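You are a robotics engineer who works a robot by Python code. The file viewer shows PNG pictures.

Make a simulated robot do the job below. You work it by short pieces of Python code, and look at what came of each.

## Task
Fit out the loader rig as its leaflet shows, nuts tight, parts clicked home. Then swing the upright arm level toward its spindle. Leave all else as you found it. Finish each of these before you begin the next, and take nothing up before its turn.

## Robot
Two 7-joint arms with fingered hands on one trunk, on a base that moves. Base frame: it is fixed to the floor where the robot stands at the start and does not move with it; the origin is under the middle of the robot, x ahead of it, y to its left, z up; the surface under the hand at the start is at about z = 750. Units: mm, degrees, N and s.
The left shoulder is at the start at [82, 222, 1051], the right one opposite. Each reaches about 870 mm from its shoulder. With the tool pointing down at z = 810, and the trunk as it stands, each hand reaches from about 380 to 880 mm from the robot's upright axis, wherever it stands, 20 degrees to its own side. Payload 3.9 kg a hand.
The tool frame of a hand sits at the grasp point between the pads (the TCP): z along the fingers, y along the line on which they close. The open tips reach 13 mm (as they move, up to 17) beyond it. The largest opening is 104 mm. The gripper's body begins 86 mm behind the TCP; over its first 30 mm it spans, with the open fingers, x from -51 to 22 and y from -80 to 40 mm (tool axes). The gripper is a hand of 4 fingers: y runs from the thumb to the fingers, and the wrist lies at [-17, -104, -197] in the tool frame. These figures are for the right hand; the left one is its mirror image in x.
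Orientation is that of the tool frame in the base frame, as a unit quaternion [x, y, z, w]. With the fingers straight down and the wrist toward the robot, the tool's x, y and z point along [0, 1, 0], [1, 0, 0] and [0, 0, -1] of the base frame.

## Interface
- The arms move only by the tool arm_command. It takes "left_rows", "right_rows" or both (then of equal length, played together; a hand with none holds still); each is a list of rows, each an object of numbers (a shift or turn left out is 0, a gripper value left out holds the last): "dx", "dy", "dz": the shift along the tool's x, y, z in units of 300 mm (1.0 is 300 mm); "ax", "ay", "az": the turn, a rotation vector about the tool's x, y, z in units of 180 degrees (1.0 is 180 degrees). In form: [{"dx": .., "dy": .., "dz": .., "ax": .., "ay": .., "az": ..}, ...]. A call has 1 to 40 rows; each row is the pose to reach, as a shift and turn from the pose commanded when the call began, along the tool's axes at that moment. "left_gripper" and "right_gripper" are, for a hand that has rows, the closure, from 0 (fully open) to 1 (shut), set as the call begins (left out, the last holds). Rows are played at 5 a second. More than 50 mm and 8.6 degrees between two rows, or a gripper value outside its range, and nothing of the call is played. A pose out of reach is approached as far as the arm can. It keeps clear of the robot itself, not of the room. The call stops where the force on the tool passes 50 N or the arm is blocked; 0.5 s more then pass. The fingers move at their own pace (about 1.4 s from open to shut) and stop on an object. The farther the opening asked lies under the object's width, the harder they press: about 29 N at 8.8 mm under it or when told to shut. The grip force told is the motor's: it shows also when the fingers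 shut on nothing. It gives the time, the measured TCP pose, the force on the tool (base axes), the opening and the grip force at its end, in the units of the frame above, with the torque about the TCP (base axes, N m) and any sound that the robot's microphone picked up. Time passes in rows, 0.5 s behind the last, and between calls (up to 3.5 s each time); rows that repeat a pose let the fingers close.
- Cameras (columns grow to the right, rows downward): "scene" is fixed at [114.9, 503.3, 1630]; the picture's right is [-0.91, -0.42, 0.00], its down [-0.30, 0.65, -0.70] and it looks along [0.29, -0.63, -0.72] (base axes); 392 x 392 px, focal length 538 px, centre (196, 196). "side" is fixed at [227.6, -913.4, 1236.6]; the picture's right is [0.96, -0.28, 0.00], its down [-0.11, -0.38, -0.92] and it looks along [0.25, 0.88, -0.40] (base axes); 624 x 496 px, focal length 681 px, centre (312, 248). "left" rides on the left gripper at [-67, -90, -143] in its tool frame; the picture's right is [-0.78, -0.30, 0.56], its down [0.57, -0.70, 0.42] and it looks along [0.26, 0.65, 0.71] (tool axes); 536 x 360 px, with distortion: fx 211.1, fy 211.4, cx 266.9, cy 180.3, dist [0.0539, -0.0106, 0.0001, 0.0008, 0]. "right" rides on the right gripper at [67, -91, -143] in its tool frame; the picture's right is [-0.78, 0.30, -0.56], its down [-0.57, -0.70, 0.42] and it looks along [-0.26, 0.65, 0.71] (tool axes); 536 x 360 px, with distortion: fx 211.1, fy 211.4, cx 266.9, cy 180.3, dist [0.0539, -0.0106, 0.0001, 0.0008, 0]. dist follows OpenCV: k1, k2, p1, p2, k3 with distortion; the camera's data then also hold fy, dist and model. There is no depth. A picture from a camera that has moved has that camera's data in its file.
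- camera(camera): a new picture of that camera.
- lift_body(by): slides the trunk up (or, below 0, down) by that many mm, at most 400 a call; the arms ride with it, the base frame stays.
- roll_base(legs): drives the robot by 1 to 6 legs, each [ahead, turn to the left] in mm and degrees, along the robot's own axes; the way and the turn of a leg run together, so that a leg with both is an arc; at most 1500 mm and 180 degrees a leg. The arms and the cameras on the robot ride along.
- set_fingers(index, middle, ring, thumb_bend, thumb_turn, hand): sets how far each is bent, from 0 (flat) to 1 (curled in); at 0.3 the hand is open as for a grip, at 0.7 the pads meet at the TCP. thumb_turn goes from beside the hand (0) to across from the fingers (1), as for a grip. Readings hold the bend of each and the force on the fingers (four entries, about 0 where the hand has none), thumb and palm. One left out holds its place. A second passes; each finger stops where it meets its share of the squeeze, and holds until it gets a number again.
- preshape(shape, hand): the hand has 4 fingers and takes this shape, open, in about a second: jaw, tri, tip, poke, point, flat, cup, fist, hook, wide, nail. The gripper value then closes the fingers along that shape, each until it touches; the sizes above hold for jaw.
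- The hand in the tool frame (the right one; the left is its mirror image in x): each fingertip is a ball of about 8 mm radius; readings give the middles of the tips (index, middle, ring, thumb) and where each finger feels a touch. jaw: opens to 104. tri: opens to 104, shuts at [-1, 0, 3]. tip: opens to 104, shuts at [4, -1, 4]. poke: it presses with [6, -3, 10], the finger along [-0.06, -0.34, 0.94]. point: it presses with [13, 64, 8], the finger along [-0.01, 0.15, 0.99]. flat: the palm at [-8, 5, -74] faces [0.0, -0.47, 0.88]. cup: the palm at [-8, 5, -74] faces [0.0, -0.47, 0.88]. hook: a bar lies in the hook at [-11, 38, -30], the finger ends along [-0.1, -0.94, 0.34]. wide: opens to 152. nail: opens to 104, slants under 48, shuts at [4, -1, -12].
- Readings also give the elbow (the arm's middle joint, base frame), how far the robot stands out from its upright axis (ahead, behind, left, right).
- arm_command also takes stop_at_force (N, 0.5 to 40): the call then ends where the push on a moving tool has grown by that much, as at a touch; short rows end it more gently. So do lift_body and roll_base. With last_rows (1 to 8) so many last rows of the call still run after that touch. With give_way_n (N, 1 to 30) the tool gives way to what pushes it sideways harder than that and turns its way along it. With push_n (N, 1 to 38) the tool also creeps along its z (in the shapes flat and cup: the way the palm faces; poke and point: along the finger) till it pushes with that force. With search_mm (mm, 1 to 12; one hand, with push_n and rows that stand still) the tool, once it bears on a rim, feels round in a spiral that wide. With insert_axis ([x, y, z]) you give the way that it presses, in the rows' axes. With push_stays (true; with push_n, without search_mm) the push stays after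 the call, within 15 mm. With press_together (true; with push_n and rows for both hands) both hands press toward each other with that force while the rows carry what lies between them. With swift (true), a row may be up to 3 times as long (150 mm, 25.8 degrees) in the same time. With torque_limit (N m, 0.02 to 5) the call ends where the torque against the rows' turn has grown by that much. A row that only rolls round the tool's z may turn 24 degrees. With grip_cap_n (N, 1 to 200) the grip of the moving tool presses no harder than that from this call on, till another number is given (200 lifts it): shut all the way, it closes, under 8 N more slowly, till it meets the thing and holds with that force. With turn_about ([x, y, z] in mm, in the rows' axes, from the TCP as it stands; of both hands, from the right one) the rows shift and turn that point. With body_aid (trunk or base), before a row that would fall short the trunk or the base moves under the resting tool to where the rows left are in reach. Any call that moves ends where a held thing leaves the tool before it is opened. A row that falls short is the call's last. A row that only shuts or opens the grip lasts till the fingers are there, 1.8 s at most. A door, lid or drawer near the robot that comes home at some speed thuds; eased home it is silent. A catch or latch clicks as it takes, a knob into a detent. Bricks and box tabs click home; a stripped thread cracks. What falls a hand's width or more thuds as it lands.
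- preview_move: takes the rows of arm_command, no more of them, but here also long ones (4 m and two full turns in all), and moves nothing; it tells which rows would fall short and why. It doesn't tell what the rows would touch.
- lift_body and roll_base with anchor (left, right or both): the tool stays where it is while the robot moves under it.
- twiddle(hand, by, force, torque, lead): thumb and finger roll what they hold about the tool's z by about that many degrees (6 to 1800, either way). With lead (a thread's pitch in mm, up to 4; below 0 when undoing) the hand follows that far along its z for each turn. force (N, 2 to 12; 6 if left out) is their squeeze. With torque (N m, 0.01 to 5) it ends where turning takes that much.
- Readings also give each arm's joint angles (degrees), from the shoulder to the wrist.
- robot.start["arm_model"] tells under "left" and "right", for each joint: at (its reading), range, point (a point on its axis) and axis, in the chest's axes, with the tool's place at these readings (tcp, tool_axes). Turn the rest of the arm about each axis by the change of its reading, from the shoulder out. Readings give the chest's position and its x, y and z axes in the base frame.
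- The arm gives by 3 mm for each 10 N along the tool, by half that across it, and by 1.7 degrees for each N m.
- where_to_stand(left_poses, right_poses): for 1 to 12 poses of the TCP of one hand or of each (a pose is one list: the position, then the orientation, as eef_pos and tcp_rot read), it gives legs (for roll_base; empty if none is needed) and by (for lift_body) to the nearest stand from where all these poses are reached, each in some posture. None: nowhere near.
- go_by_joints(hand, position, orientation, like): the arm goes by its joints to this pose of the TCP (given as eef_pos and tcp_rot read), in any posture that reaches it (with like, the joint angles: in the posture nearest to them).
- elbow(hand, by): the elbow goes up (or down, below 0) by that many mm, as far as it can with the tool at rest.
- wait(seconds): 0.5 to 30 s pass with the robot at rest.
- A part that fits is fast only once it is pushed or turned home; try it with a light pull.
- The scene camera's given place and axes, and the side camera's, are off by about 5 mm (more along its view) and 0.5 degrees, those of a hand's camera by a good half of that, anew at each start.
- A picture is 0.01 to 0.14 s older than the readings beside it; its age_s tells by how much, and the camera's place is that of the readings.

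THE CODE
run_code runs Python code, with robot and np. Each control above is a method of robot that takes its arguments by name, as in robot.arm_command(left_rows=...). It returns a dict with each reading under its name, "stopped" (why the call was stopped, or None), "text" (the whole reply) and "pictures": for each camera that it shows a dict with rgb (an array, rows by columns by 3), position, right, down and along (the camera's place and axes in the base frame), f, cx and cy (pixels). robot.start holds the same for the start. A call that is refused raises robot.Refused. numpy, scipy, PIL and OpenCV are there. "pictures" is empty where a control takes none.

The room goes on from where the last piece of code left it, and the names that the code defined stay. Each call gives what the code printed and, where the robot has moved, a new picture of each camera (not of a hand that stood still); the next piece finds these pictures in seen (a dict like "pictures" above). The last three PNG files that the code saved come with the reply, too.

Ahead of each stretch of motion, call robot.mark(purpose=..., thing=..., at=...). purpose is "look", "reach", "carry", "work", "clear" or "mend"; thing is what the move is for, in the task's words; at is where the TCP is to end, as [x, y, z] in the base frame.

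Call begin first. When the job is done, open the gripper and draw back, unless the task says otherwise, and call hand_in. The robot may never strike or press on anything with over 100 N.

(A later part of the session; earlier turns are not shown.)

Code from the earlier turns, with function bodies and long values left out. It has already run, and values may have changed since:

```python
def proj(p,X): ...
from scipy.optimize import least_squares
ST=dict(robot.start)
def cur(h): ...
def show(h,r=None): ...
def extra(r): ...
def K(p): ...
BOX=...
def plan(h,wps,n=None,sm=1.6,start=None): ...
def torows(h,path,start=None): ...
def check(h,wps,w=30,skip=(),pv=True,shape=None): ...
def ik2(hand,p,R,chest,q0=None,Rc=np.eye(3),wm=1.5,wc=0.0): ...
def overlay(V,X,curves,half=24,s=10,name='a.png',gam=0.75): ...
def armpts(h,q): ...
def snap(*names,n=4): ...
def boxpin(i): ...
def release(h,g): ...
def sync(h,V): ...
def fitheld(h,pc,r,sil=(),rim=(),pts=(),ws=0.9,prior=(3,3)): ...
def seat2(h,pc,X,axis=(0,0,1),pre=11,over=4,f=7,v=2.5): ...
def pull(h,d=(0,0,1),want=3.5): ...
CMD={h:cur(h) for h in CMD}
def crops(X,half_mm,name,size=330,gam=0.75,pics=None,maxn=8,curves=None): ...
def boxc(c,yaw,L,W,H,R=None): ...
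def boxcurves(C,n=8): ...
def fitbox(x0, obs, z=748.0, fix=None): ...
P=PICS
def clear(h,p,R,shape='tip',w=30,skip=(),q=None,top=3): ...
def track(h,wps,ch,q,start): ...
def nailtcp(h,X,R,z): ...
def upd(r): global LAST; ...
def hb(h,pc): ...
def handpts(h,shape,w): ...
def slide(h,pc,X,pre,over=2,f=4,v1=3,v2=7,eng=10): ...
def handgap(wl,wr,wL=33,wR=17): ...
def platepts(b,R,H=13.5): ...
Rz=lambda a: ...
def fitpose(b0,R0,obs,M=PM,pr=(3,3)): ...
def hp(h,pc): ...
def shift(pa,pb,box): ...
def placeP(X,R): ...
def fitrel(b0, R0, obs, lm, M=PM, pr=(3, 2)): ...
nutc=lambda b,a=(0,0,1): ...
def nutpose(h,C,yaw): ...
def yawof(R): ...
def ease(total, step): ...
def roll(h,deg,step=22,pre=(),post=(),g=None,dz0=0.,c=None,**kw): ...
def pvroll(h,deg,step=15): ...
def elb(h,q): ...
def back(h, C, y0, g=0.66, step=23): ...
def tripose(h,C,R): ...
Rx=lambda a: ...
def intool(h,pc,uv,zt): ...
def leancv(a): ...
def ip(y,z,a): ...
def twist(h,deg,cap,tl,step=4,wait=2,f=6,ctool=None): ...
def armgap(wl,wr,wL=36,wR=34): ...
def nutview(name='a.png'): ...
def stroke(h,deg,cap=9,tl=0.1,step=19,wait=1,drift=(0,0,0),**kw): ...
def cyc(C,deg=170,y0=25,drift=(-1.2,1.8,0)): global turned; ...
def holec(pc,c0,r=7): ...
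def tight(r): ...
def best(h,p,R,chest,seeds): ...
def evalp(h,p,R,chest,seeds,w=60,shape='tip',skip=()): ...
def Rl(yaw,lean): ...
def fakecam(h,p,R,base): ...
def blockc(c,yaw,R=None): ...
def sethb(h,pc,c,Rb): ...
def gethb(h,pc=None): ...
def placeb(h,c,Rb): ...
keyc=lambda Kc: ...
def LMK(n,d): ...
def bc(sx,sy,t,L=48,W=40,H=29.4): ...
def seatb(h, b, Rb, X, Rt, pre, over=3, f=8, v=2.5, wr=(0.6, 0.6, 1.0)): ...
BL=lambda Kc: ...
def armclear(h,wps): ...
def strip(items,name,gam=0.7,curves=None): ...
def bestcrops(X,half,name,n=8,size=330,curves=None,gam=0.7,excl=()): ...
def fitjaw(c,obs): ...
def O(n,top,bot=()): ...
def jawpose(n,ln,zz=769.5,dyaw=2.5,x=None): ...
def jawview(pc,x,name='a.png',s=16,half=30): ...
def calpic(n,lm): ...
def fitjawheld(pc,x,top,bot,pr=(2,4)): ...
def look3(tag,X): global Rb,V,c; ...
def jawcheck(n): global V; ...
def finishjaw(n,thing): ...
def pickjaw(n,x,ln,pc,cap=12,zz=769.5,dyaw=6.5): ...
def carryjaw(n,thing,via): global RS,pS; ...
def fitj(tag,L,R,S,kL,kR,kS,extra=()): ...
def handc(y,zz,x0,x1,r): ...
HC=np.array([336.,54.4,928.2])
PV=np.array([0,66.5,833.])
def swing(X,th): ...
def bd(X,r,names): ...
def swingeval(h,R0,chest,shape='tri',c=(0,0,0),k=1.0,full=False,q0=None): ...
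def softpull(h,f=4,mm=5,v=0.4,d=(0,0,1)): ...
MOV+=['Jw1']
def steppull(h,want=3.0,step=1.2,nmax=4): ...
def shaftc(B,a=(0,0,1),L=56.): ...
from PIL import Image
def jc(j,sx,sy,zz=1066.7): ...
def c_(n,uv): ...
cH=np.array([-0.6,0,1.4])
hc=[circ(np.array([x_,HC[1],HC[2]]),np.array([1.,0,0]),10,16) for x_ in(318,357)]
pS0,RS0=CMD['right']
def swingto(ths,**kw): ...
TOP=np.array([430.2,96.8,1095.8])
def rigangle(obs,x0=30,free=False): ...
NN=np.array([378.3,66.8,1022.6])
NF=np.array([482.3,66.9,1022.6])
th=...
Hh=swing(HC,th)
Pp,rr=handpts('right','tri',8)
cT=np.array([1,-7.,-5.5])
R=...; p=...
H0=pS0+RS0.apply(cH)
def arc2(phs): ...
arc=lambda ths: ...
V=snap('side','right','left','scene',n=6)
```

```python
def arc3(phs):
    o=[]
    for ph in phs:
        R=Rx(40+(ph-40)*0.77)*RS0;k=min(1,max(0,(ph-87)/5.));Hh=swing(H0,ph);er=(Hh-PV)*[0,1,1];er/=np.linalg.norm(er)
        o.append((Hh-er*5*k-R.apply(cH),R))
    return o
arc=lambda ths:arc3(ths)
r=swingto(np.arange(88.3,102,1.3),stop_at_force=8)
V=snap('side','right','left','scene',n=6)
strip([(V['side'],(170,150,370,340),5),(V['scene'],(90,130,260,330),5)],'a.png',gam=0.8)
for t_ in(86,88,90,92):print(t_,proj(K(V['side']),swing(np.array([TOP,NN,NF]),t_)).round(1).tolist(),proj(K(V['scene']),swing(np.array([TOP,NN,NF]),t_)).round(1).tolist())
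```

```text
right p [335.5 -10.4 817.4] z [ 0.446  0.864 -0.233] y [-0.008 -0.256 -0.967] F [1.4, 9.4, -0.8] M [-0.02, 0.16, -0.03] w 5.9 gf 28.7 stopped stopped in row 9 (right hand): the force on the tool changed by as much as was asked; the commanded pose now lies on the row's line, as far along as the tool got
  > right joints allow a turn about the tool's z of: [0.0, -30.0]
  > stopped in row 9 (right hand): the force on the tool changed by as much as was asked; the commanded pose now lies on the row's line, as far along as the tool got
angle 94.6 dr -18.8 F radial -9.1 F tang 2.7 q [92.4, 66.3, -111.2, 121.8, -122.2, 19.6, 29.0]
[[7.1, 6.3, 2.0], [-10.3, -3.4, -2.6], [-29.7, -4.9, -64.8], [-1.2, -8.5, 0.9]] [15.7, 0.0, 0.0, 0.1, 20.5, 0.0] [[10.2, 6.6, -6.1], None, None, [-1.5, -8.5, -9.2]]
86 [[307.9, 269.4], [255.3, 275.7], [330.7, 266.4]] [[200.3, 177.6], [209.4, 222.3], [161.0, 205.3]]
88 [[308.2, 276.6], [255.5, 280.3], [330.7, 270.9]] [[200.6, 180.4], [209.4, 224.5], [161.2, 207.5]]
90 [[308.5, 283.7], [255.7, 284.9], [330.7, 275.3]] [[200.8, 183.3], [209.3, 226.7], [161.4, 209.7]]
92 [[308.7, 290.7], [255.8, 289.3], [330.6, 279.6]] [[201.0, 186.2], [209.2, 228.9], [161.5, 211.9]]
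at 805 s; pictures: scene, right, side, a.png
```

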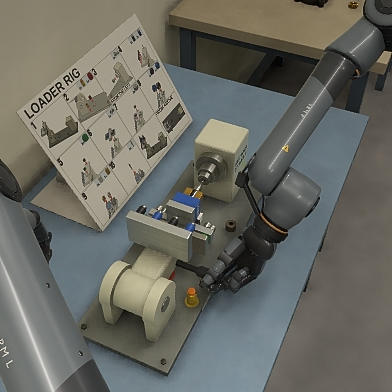

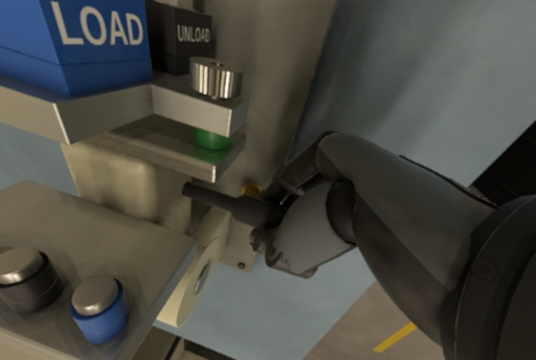

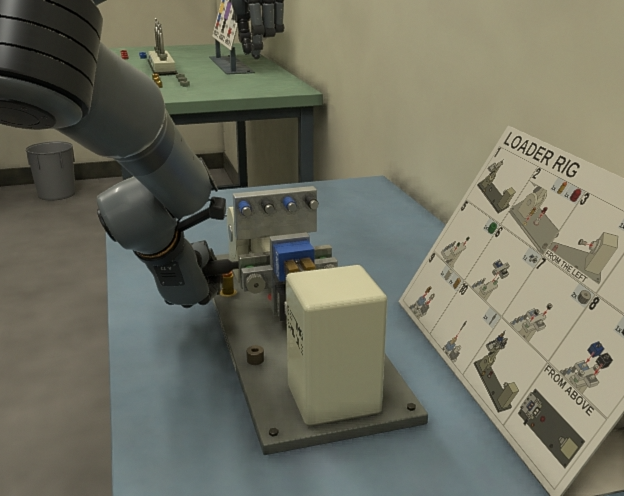

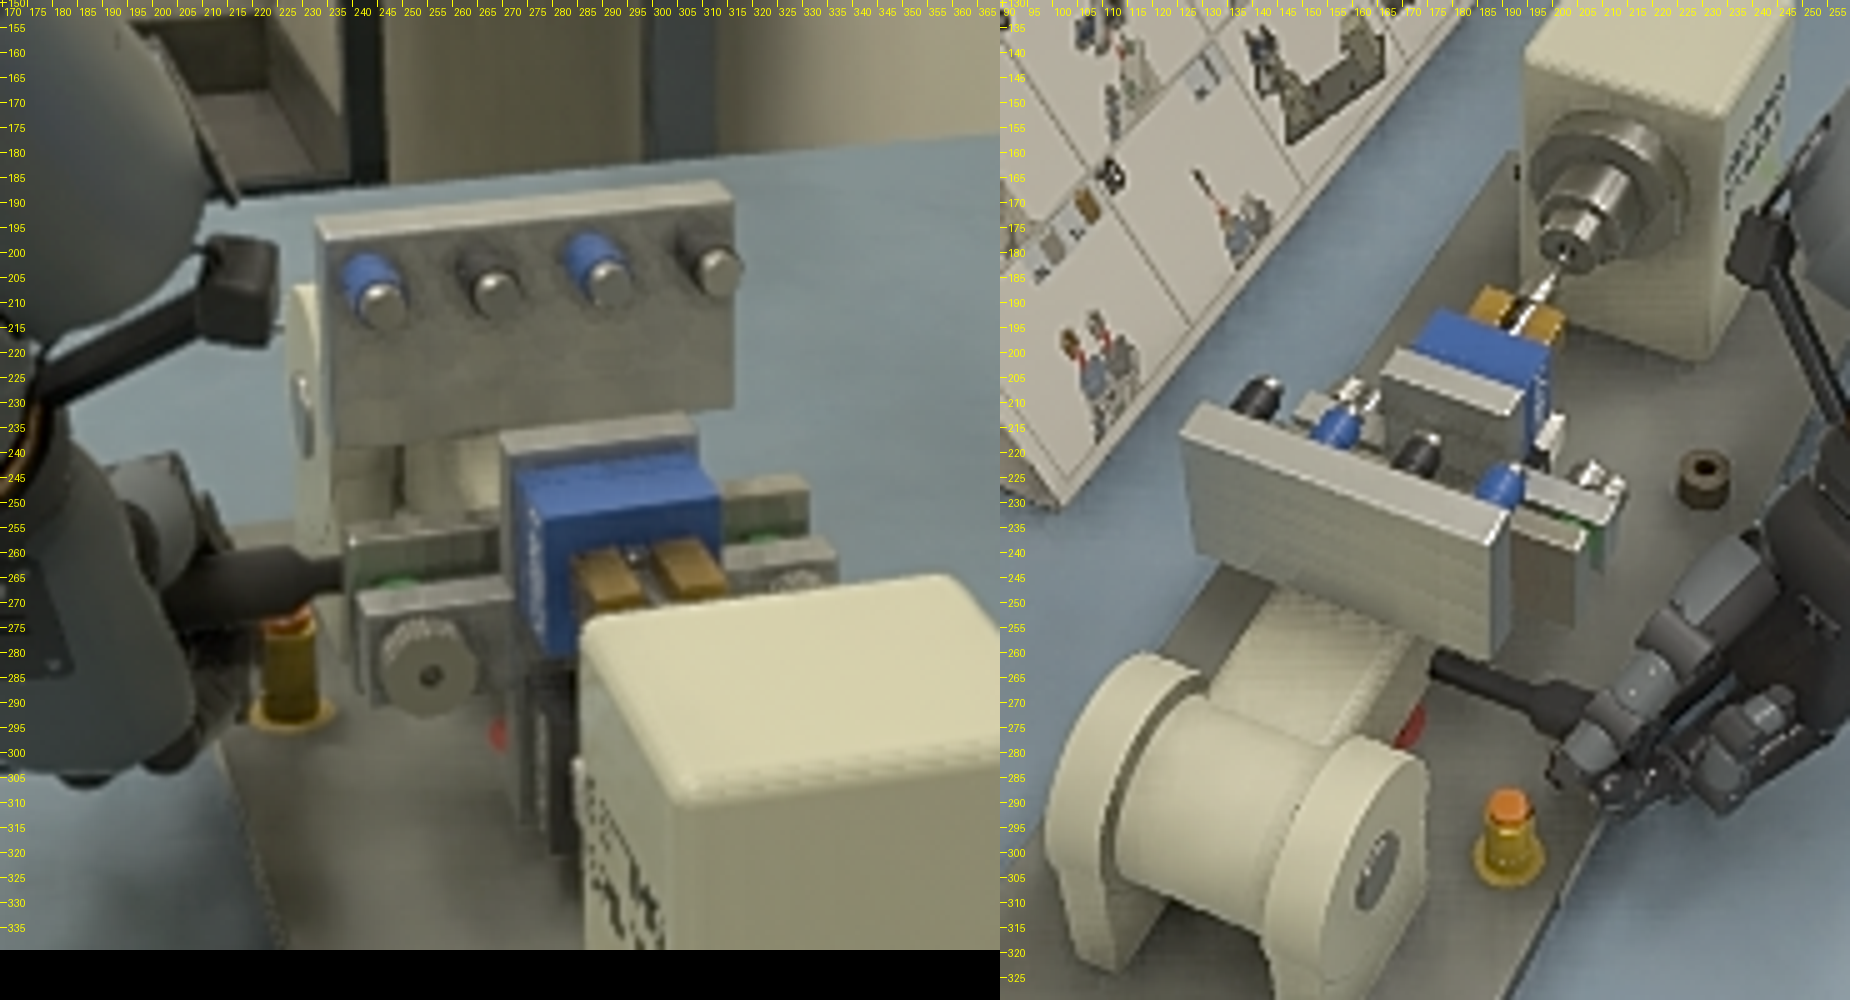

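```python
P['S62']=V['side'];P['C62']=V['scene'];P['R62']=V['right']
th=rigangle([(V['side'],NN,(255.8,284.7)),(V['scene'],TOP,(201.0,183.0))],x0=90)
BOX0=dict(BOX)
for n in list(MOV)+['shaftOn','handle']:
    lo,hi=map(np.array,BOX0[n]);c=swing(np.array([lo,hi],float),90);BOX[n]=(tuple(c.min(0)),tuple(c.max(0)))
BOX['handle']=((318,-38.7,811),(400,-18.7,831))
pc,Rc=CMD['right'];tzc=Rc.apply([0,0,1]);print(pc,Rc.inv().apply(swing(HC,90)-pc).round(1))
Rend=Rx(-35)*Rc
wr=[(pc-tzc*14+np.array([-4,0,0]),Rc,7),(pc-tzc*48+np.array([-6,0,0]),Rc,16),(np.array([275,-95,905.]),Rx(-15)*Rc,32),(np.array([262,-135,985.]),Rend,32)]
print(clear('right',pc,Rc,'tri',38,(),None,4))
check('right',wr,w=38)
q=np.array(ST['right_joint angles'],float)
for p,R in plan('right',wr):
    q,e,m=ik2('right',p,R,np.array(ST['chest position']),q);print(p.round(),q.round(),round(m),clear('right',p,R,'tri',38,(),q,2),clear('right',p,R,'tri',104,(),q,1))
```

```text
angle [89.9 -0.  -0. ] res [-0.1 -0.1 -0.2  0.1]
[335.5 -10.4 817.4] [  8.7   1.3 -16.4]
[(2.9, 'lamp', [7, 27, 4]), (8.7, 'handle', [0, -29, -10]), (17.1, 'plate', [13, 40, -42]), (29.6, 'table', [-12, 40, -42])]
right 12 rows; q end [ 90.  98. -71. 142. -86.  77.  -7.] err 0.0 min margin 1 [(4.7, 'handle', 3, [7, 27, 4]), (5.0, 'lamp', 0, [7, 27, 4]), (17.9, 'plate', 0, [13, 40, -42]), (41.2, 'table', 4, [-12, 40, -42])]
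every row is in reach
right fingertips at the last pose, as now bent (base frame): [[269.0, -146.0, 982.0], [251.0, -136.0, 984.0], [205.0, -165.0, 1022.0], [261.0, -133.0, 989.0]]
[334. -12. 818.] [  88.   68. -107.  122. -120.   22.   25.] 22 [(5.0, 'lamp', [7, 27, 4]), (8.5, 'handle', [0, -29, -10])] [(-9.0, 'plate', [7, 60, 4])]
[330. -17. 819.] [  84.   70. -104.  123. -119.   23.   21.] 21 [(7.4, 'handle', [0, -27, 2]), (11.0, 'lamp', [7, 27, 4])] [(-9.0, 'plate', [7, 60, 4])]
[325. -23. 821.] [  81.   73. -101.  124. -118.   24.   17.] 20 [(6.0, 'handle', [0, -27, 2]), (18.9, 'lamp', [7, 27, 4])] [(-7.0, 'plate', [7, 60, 4])]
[319. -34. 824.] [  78.   76.  -98.  126. -116.   24.   13.] 18 [(4.7, 'handle', [7, 27, 4]), (26.9, 'plate', [7, 27, 4])] [(0.3, 'plate', [7, 60, 4])]
[311. -47. 829.] [  75.   80.  -96.  128. -114.   25.    9.] 16 [(8.3, 'handle', [7, 27, 4]), (34.3, 'plate', [7, 27, 4])] [(9.7, 'plate', [7, 60, 4])]
[301. -61. 845.] [  75.   85.  -94.  132. -110.   29.    5.] 12 [(22.8, 'handle', [7, 27, 4]), (47.4, 'top', [7, 27, 4])] [(27.8, 'plate', [7, 60, 4])]
[290. -76. 871.] [  77.   90.  -90.  137. -105.   37.    2.] 7 [(44.4, 'handle', [7, 27, 4]), (57.1, 'bar', [7, 27, 4])] [(54.6, 'handle', [7, 60, 4])]
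[279. -90. 897.] [  80.   95.  -86.  141. -100.   45.   -1.] 3 [(71.0, 'bar', [7, 27, 4]), (72.7, 'top', [7, 27, 4])] [(67.7, 'bar', [7, 60, 4])]
[ 272. -104.  924.] [ 83.  98. -82. 143. -95.  54.  -3.] 1 [(90.4, 'bar', [7, 27, 4]), (93.3, 'top', [7, 27, 4])] [(83.0, 'bar', [7, 60, 4])]
[ 267. -118.  952.] [ 87.  99. -77. 143. -90.  65.  -5.] 1 [(115.0, 'bar', [7, 27, 4]), (116.4, 'studN', [7, 27, 4])] [(105.8, 'studN', [7, 60, 4])]
[ 263. -131.  976.] [ 90.  98. -73. 142. -87.  74.  -6.] 2 [(136.6, 's1', [0, -27, 2]), (139.9, 'bar', [7, 27, 4])] [(131.5, 'studN', [7, 60, 4])]
[ 262. -135.  985.] [ 90.  98. -71. 142. -86.  77.  -7.] 2 [(143.4, 's1', [0, -27, 2]), (147.2, 'side', [0, -27, 2])] [(132.9, 'head', [7, 60, 4])]
at 805 s; pictures: scene, side
```

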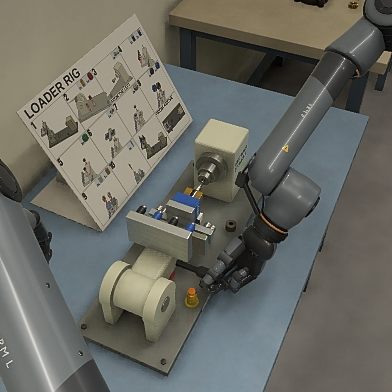

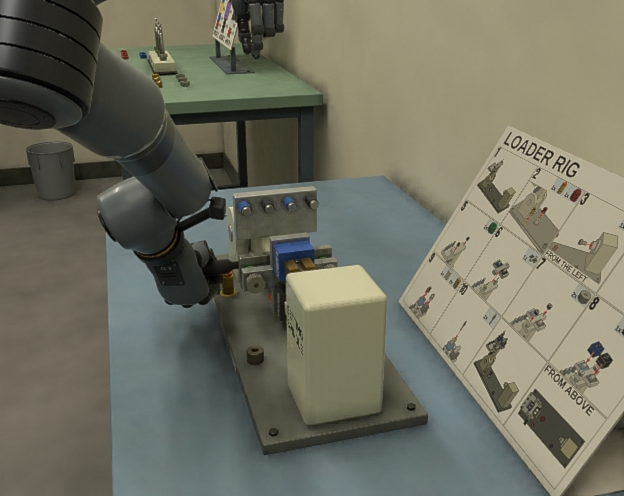

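```python
wr1=[(pc-tzc*14+np.array([-4,0,-0.5]),Rc,7),(pc-tzc*44+np.array([-8,0,-2]),Rc,16),(np.array([295,-58,865.]),Rx(-10)*Rc,30)]
wr2=[(np.array([285,-60,930.]),Rx(-30)*Rc,36),(np.array([275,-70,1010.]),Rx(-55)*Rc,36)]
q=np.array(ST['right_joint angles'],float)
for p,R in plan('right',wr1+wr2):
    q,e,m=ik2('right',p,R,np.array(ST['chest position']),q);print(p.round(),q.round(),round(m),clear('right',p,R,'tri',36,(),q,1),clear('right',p,R,'tri',104,(),q,1))
print(robot.preview_move(right_rows=torows('right',plan('right',wr1+wr2)))['text'])
print(clear('left',*CMD['left'],'tip',104,(),np.array(ST['left_joint angles']),2))
```

```text
[334. -12. 818.] [  88.   68. -107.  122. -120.   22.   25.] 22 [(4.7, 'lamp', [7, 26, 4])] [(-9.0, 'plate', [7, 60, 4])]
[331. -16. 819.] [  84.   70. -104.  123. -119.   23.   21.] 21 [(6.5, 'handle', [0, -26, 2])] [(-9.0, 'plate', [7, 60, 4])]
[326. -22. 820.] [  81.   72. -100.  124. -118.   24.   18.] 20 [(4.6, 'handle', [0, -26, 2])] [(-7.6, 'plate', [7, 60, 4])]
[319. -31. 822.] [  77.   75.  -98.  126. -117.   25.   14.] 18 [(5.3, 'handle', [7, 26, 4])] [(-0.7, 'plate', [7, 60, 4])]
[311. -43. 826.] [  75.   79.  -96.  128. -115.   25.   10.] 16 [(5.9, 'handle', [7, 26, 4])] [(8.4, 'plate', [7, 60, 4])]
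[303. -52. 842.] [  75.   82.  -93.  132. -112.   31.    8.] 12 [(14.0, 'handle', [7, 26, 4])] [(24.8, 'plate', [7, 60, 4])]
[295. -57. 867.] [  79.   84.  -89.  135. -109.   42.    8.] 9 [(26.2, 'handle', [7, 26, 4])] [(37.7, 'handle', [7, 60, 4])]
[291. -59. 891.] [  84.   82.  -86.  137. -105.   53.    9.] 7 [(45.4, 'handle', [7, 26, 4])] [(47.6, 'handle', [7, 60, 4])]
[287. -60. 914.] [  89.   79.  -84.  136. -101.   64.   10.] 8 [(67.5, 'handle', [-11, 26, 4])] [(62.1, 'bar', [7, 60, 4])]
[284. -61. 938.] [ 95.  75. -83. 135. -96.  73.  10.] 9 [(79.8, 's1', [7, 26, 4])] [(77.0, 'top', [7, 60, 4])]
[281. -64. 961.] [102.  72. -83. 133. -92.  82.   9.] 11 [(88.2, 's1', [7, 26, 4])] [(97.3, 's1', [7, 60, 4])]
[278. -67. 984.] [109.  68. -85. 130. -88.  89.   8.] 14 [(102.2, 's1', [7, 26, 4])] [(109.4, 's1', [7, 60, 4])]
[ 276.  -69. 1003.] [115.  65. -88. 127. -84.  93.   7.] 17 [(117.3, 's1', [7, 26, 4])] [(124.2, 's1', [7, 60, 4])]
[ 275.  -70. 1010.] [119.  63. -91. 126. -82.  94.   6.] 18 [(123.1, 's1', [7, 26, 4])] [(130.1, 's1', [7, 60, 4])]
every row is in reach
right fingertips at the last pose, as now bent (base frame): [[282.0, -81.0, 1009.0], [264.0, -71.0, 1007.0], [218.0, -85.0, 1053.0], [274.0, -66.0, 1011.0]]
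[(224.3, 'brF', [-7, 60, 4]), (234.1, 'arm', [-7, 60, 4])]
at 805 s; pictures: scene, side
```

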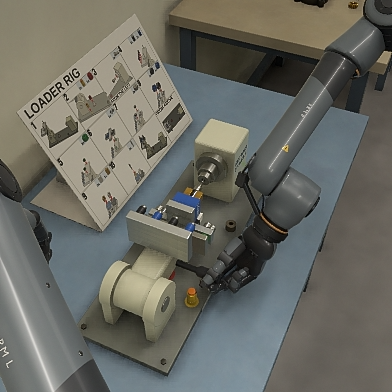

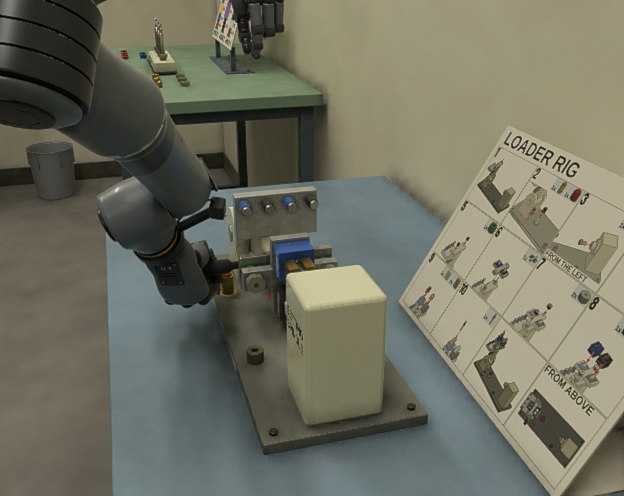

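```python
robot.mark(purpose='clear',thing="arm's handle",at=[275,-70,1010])
release('right',0.655)
pc,Rc=CMD['right'];print('handle in tool',Rc.inv().apply(swing(HC,90)-pc).round(1),clear('right',pc,Rc,'tri',36,(),None,3))
V=snap('side','right','scene',n=4)
strip([(V['right'],(200,140,330,290),7),(V['scene'],(170,240,250,320),13)],'a.png',gam=0.55)
print(shift(P['S62'],V['side'],(235,185,320,260)))
```

```text
right p [334.4  -8.  816.9] z [ 0.444  0.865 -0.235] y [-0.018 -0.254 -0.967] F [0.6, -0.2, -0.8] M [-0.03, 0.0, 0.0] w 36.7 gf 0.1 stopped None
   tips [[9.0, 25.3, 2.7], [-11.1, 24.5, 3.3], [-30.1, -7.3, -54.4], [0.8, -27.1, 3.6]] ff [0.0, 0.1, 0.0, 0.0, 0.1, 0.0]
  > right joints allow a turn about the tool's z of: [0.0, -30.0]
handle in tool [ 10.8   1.4 -18.1] [(1.8, 'lamp', [7, 26, 4]), (8.5, 'handle', [0, -29, -10]), (17.4, 'plate', [13, 40, -42])]
(array([-0.  ,  0.02], dtype=float32), 0.999)
at 808 s; pictures: scene, right, side, a.png
```

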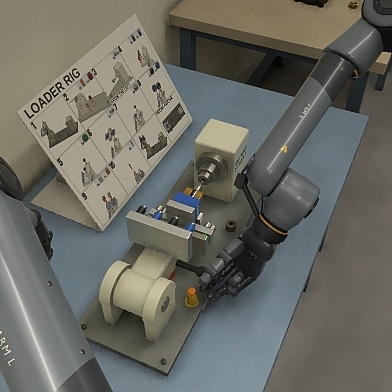

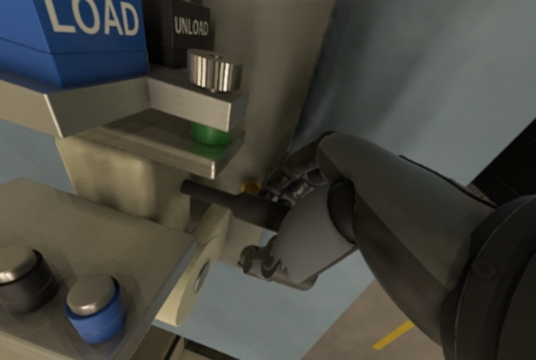

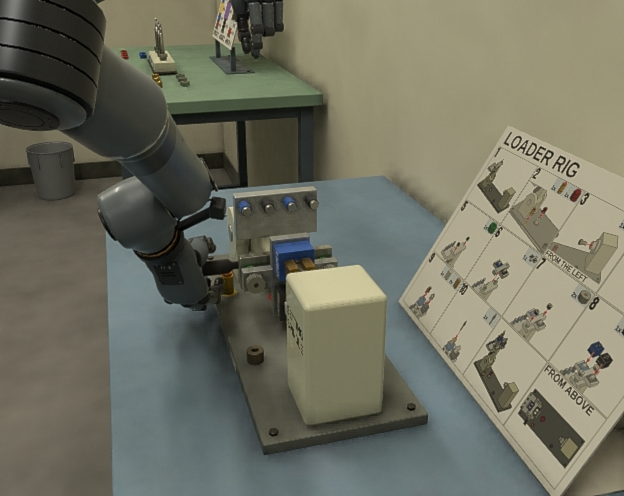

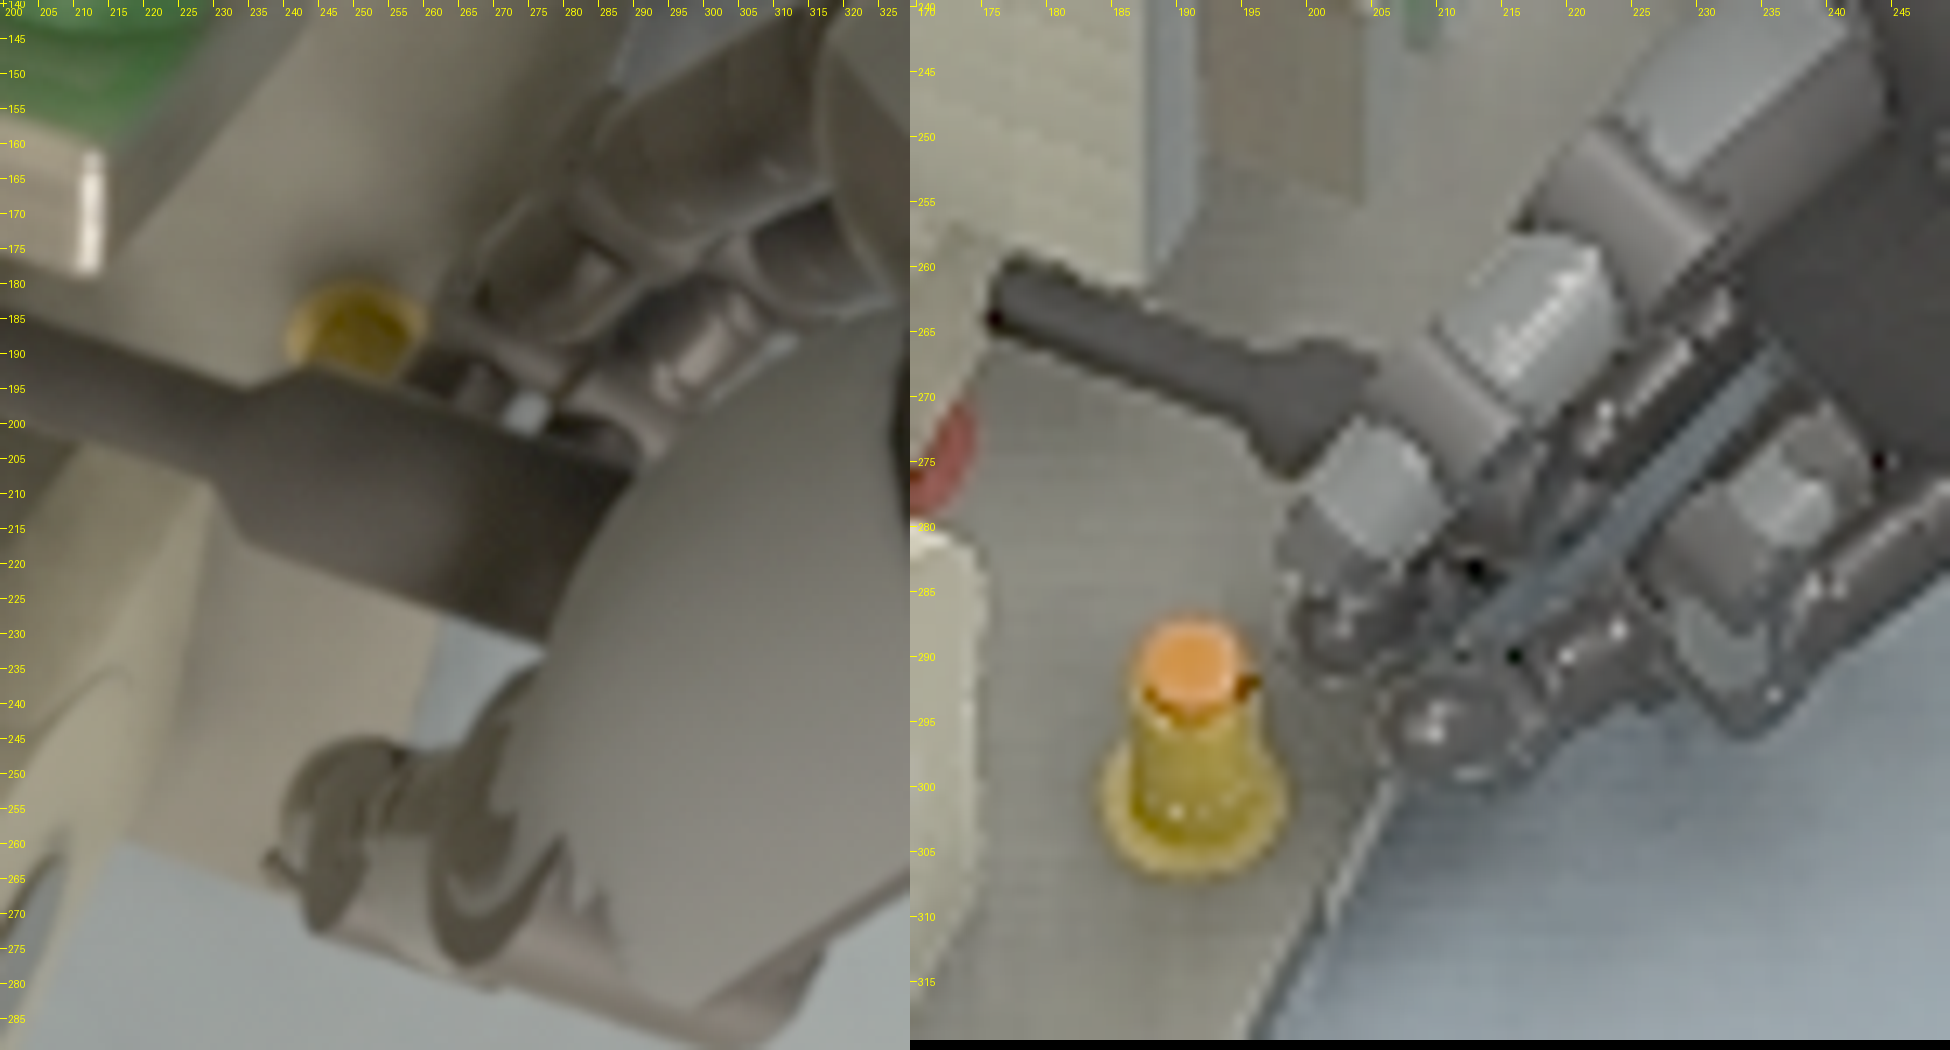

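```python
tzc=Rc.apply([0,0,1])
wr1=[(pc-tzc*14+np.array([-4,0,-0.5]),Rc,8),(pc-tzc*47+np.array([-8,0,-2]),Rc,16),(np.array([295,-58,865.]),Rx(-10)*Rc,30)]
wr2=[(np.array([285,-60,930.]),Rx(-30)*Rc,36),(np.array([275,-70,1010.]),Rx(-55)*Rc,36)]
path=plan('right',wr1+wr2)
print([clear('right',p,R,'tri',36,(),None,1)[0][:2] for p,R in path[:8]])
robot.mark(purpose='clear',thing="arm's handle",at=[275,-70,1010])
r=upd(robot.arm_command(right_rows=torows('right',path[:7])));CMD['right']=path[6];show('right');extra(r)
if not r['stopped']:
    n=len(path)-7
    r=upd(robot.arm_command(right_rows=torows('right',path[7:]),left_rows=[dict(dx=0.0)]*n,right_gripper=0.0,left_gripper=0.0));CMD['right']=path[-1];show('right');show('left');extra(r)
V=snap('side','right','left','scene',n=10)
strip([(V['side'],(190,170,400,380),5),(V['scene'],(70,110,270,380),4)],'a.png',gam=0.8)
strip([(V['right'],(0,0,400,360),3)],'b.png',gam=0.7)
strip([(V['left'],(250,60,430,250),6)],'c.png',gam=0.7)
print(shift(P['S62'],V['side'],(235,185,320,260)))
```

```text
[(3.9, 'lamp'), (7.4, 'handle'), (4.7, 'handle'), (5.0, 'handle'), (6.1, 'handle'), (15.3, 'handle'), (27.5, 'handle'), (46.7, 'handle')]
right p [297.  -65.8 868.5] z [ 0.453  0.796 -0.402] y [-0.008 -0.447 -0.895] F [-0.7, -0.7, -0.3] M [0.03, 0.03, 0.0] w 37.1 gf 0.0 stopped None
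  > right joints allow a turn about the tool's z of: [230.0, -20.0]
right p [ 273.8  -77.  1009.7] z [ 0.457  0.295 -0.839] y [-0.019 -0.94  -0.341] F [0.5, -0.5, -0.6] M [-0.01, 0.0, 0.03] w 96.5 gf 0.0 stopped None
left p [ 459.7  243.2 1091. ] z [-0.002 -0.002 -1.   ] y [ 0.264 -0.965  0.002] F [0.6, -0.1, 0.3] M [0.02, 0.0, 0.03] w 101.9 gf 0.1 stopped None
  > left joints allow a turn about the tool's z of: [50.0, -220.0]
  > right joints allow a turn about the tool's z of: [190.0, -50.0]
(array([0.02, 0.02], dtype=float32), 0.997)
at 828 s; pictures: scene, right, left, side, a.png, b.png, c.png
```

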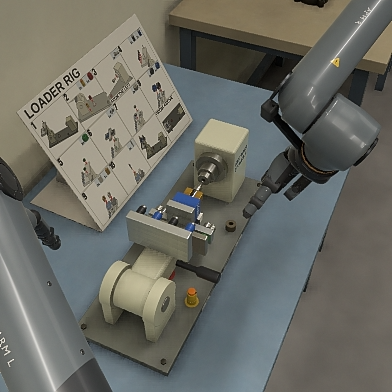

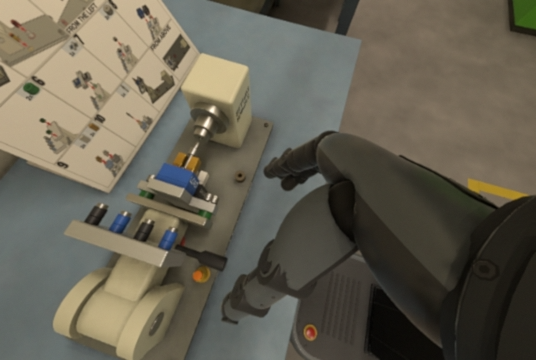

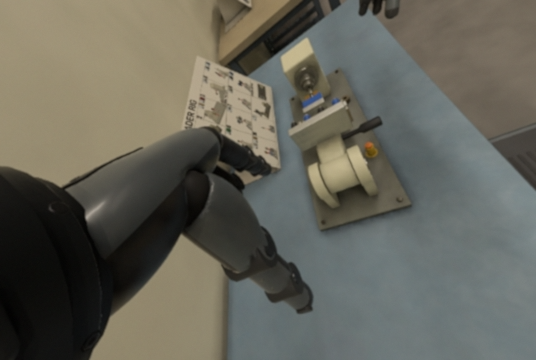

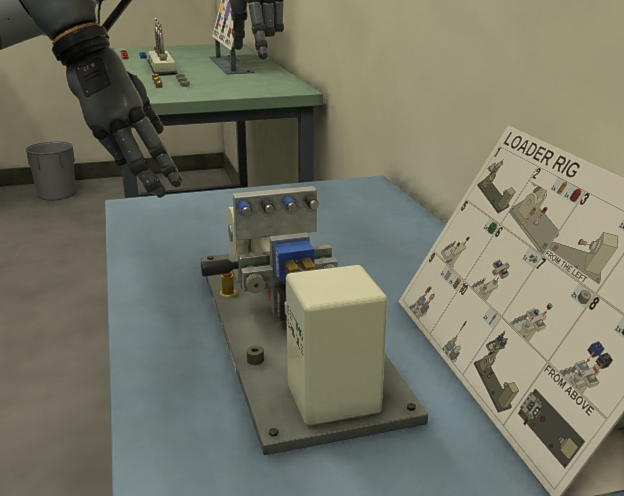

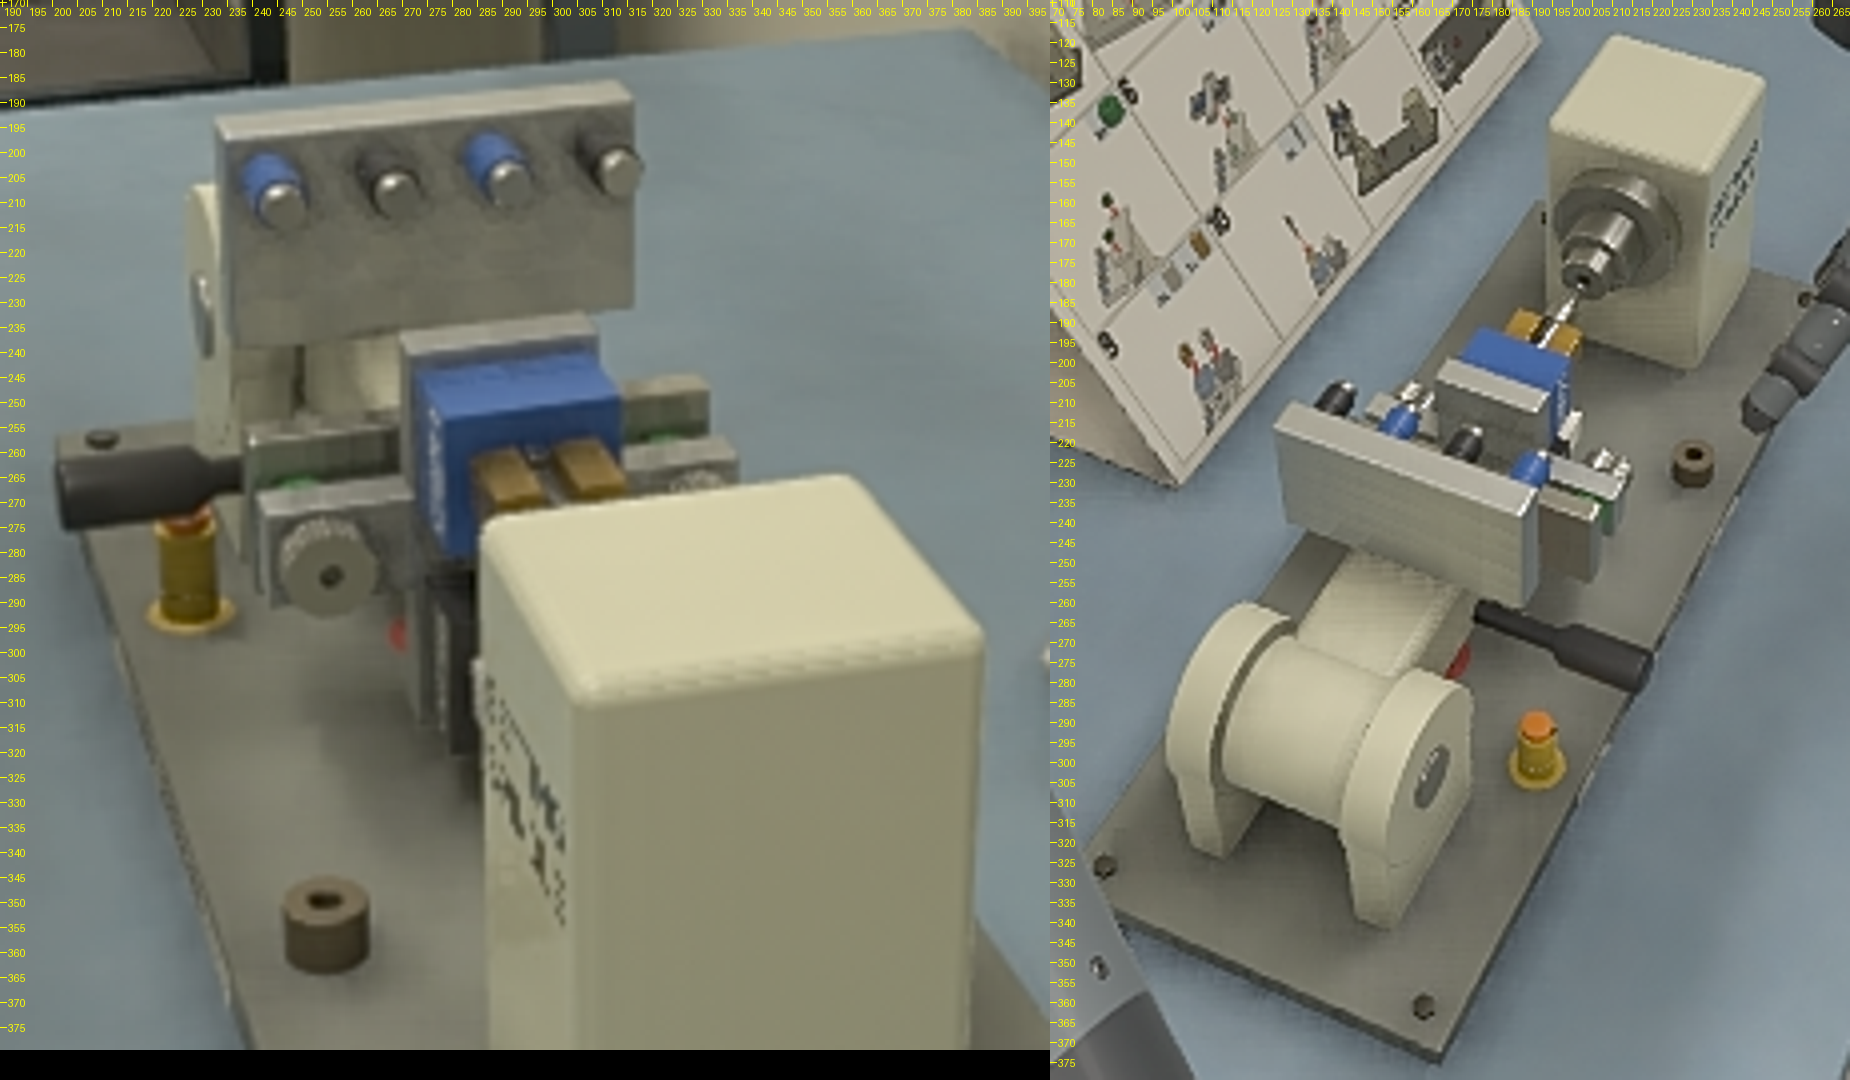

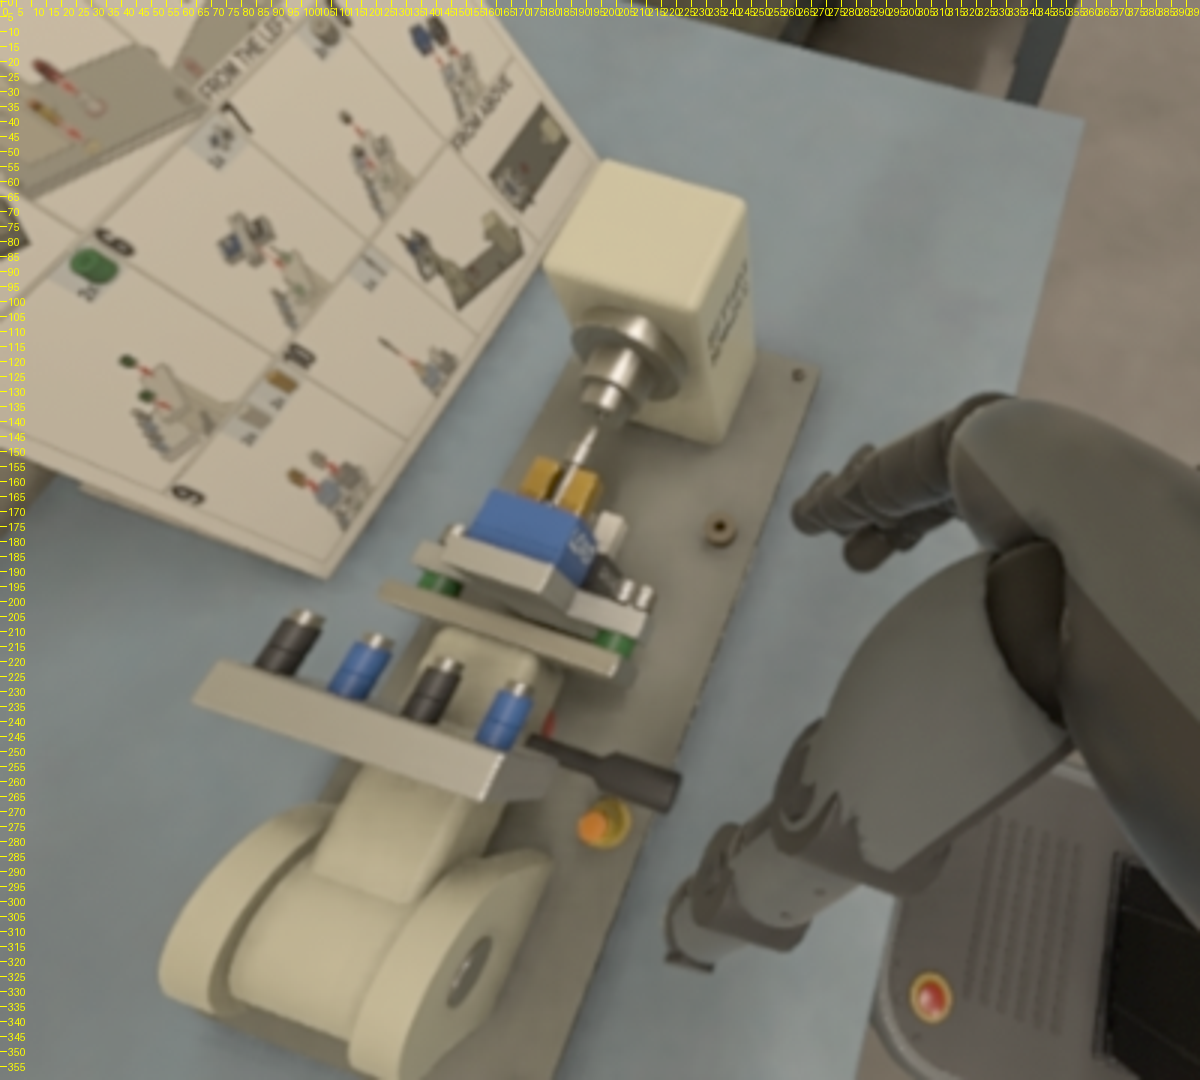

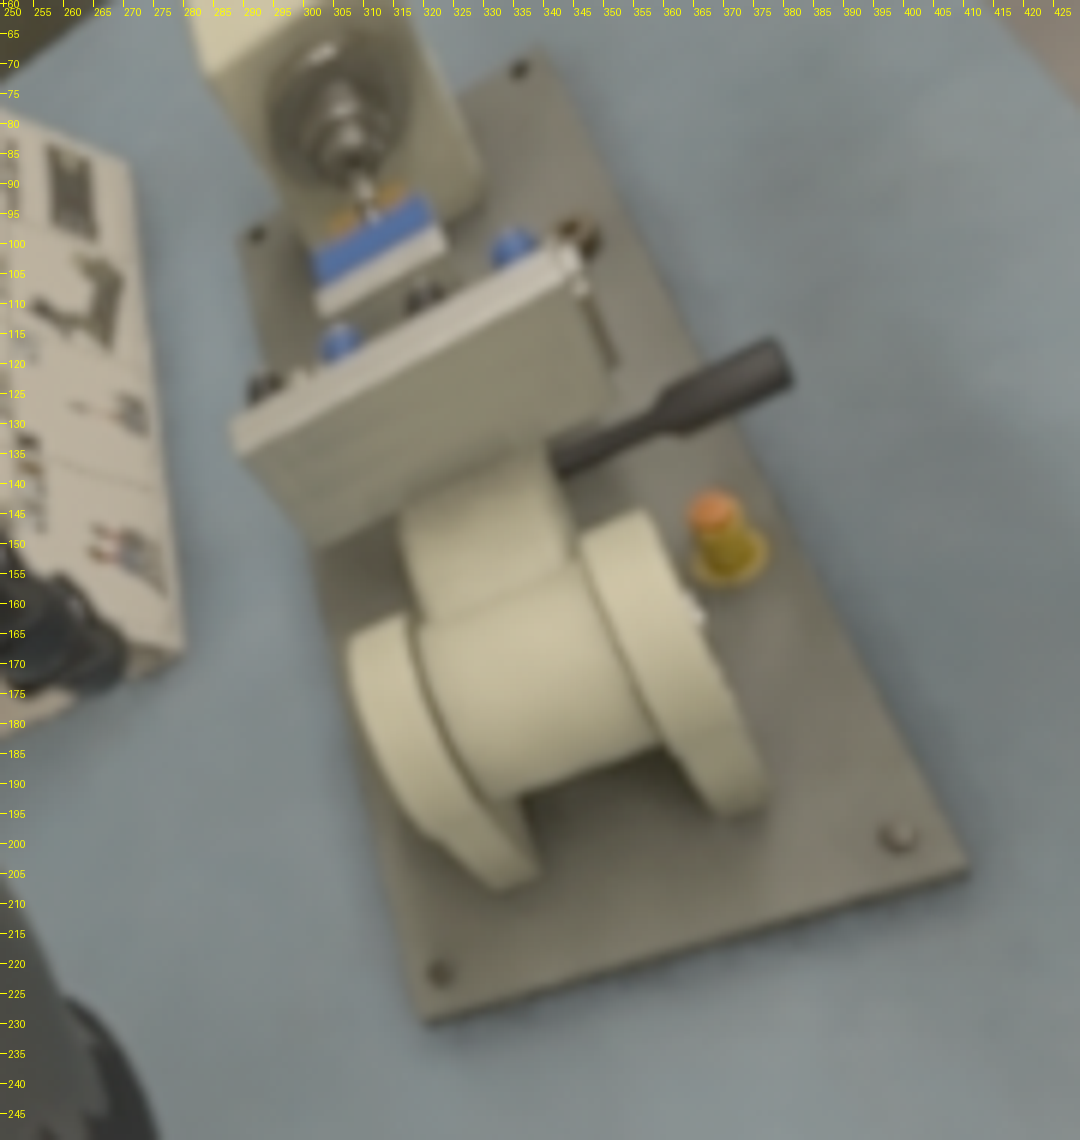

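```python
S0=P['S'] if 'f32' in P['S'] else P['S2'];C0_=P['C'] if 'f32' in P['C'] else P['C2']
print('leaflet',shift(S0,V['side'],(440,140,620,420)),'headstock/base',shift(S0,V['side'],(255,380,435,460)),'bin',shift(S0,V['side'],(20,140,85,205)))
print('lamp',shift(P['S60'],V['side'],(216,278,238,298)),'collet',shift(P['C55'],V['scene'],(194,155,222,180)))
im=Image.new('RGB',(1248,496+392));im.paste(Image.fromarray(S0['rgb']),(0,0));im.paste(Image.fromarray(V['side']['rgb']),(624,0));im.paste(Image.fromarray(C0_['rgb']),(0,496));im.paste(Image.fromarray(V['scene']['rgb']),(624,496));im.save('a.png')
print(rigangle([(V['side'],NN,(255.8,284.7)),(V['scene'],TOP,(201.0,183.0))],x0=90))
```

```text
leaflet (array([0., 0.], dtype=float32), 0.994) headstock/base (array([ 0.02, -0.08], dtype=float32), 0.99) bin (array([ 0.03, -0.  ], dtype=float32), 0.999)
lamp (array([-0.67, -0.55], dtype=float32), 0.706) collet (array([-0.04, -0.02], dtype=float32), 0.98)
angle [89.9 -0.  -0. ] res [-0.1 -0.1 -0.2  0.1]
89.90275367852465
at 828 s; pictures: a.png
```

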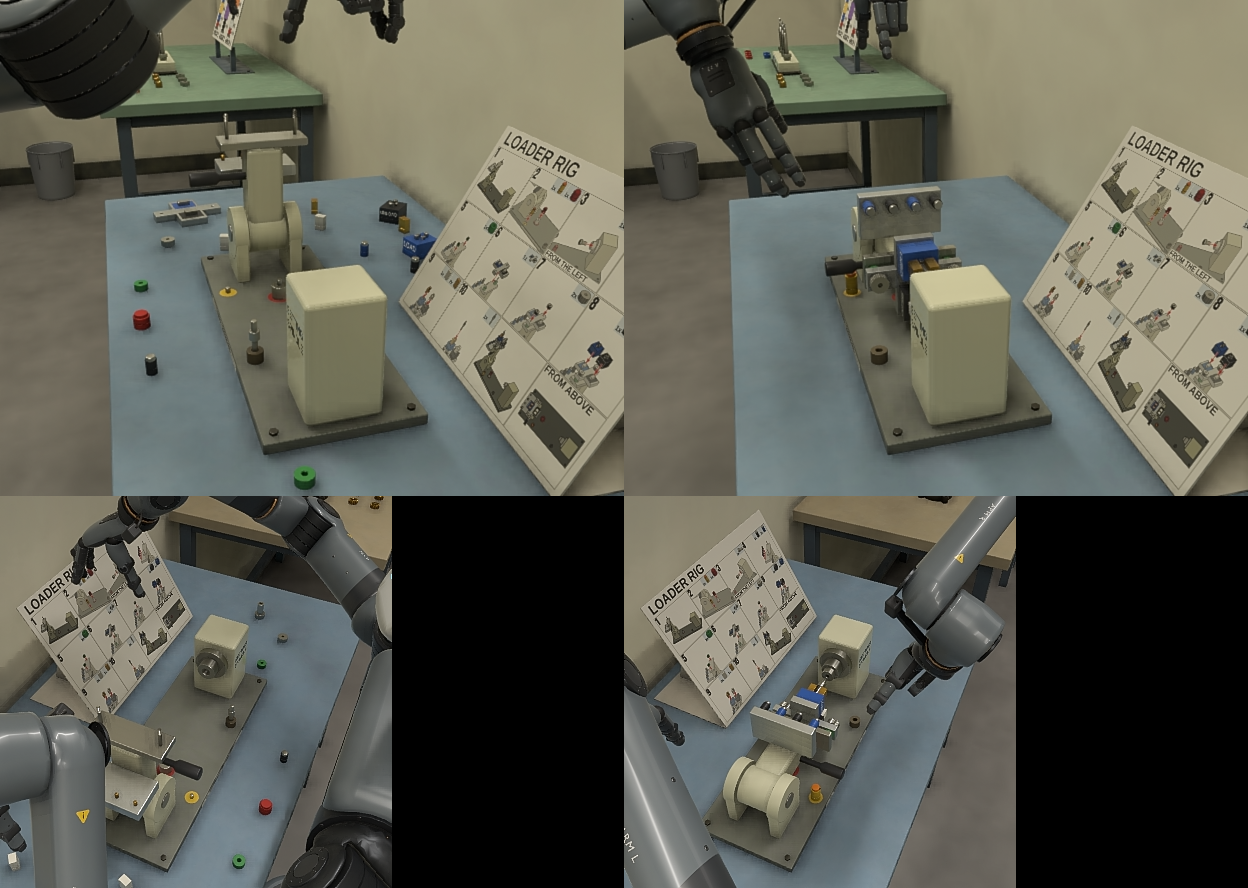

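```python
strip([(P['S60'],(214,264,242,300),14),(V['side'],(214,264,242,300),14),(P['C55'],(178,282,206,312),16),(V['scene'],(178,282,206,312),16)],'a.png',gam=0.7)
print(shift(P['C55'],V['scene'],(183,285,200,308)))
```

```text
(array([ 0.06, -0.06], dtype=float32), 0.847)
at 828 s; pictures: a.png
```

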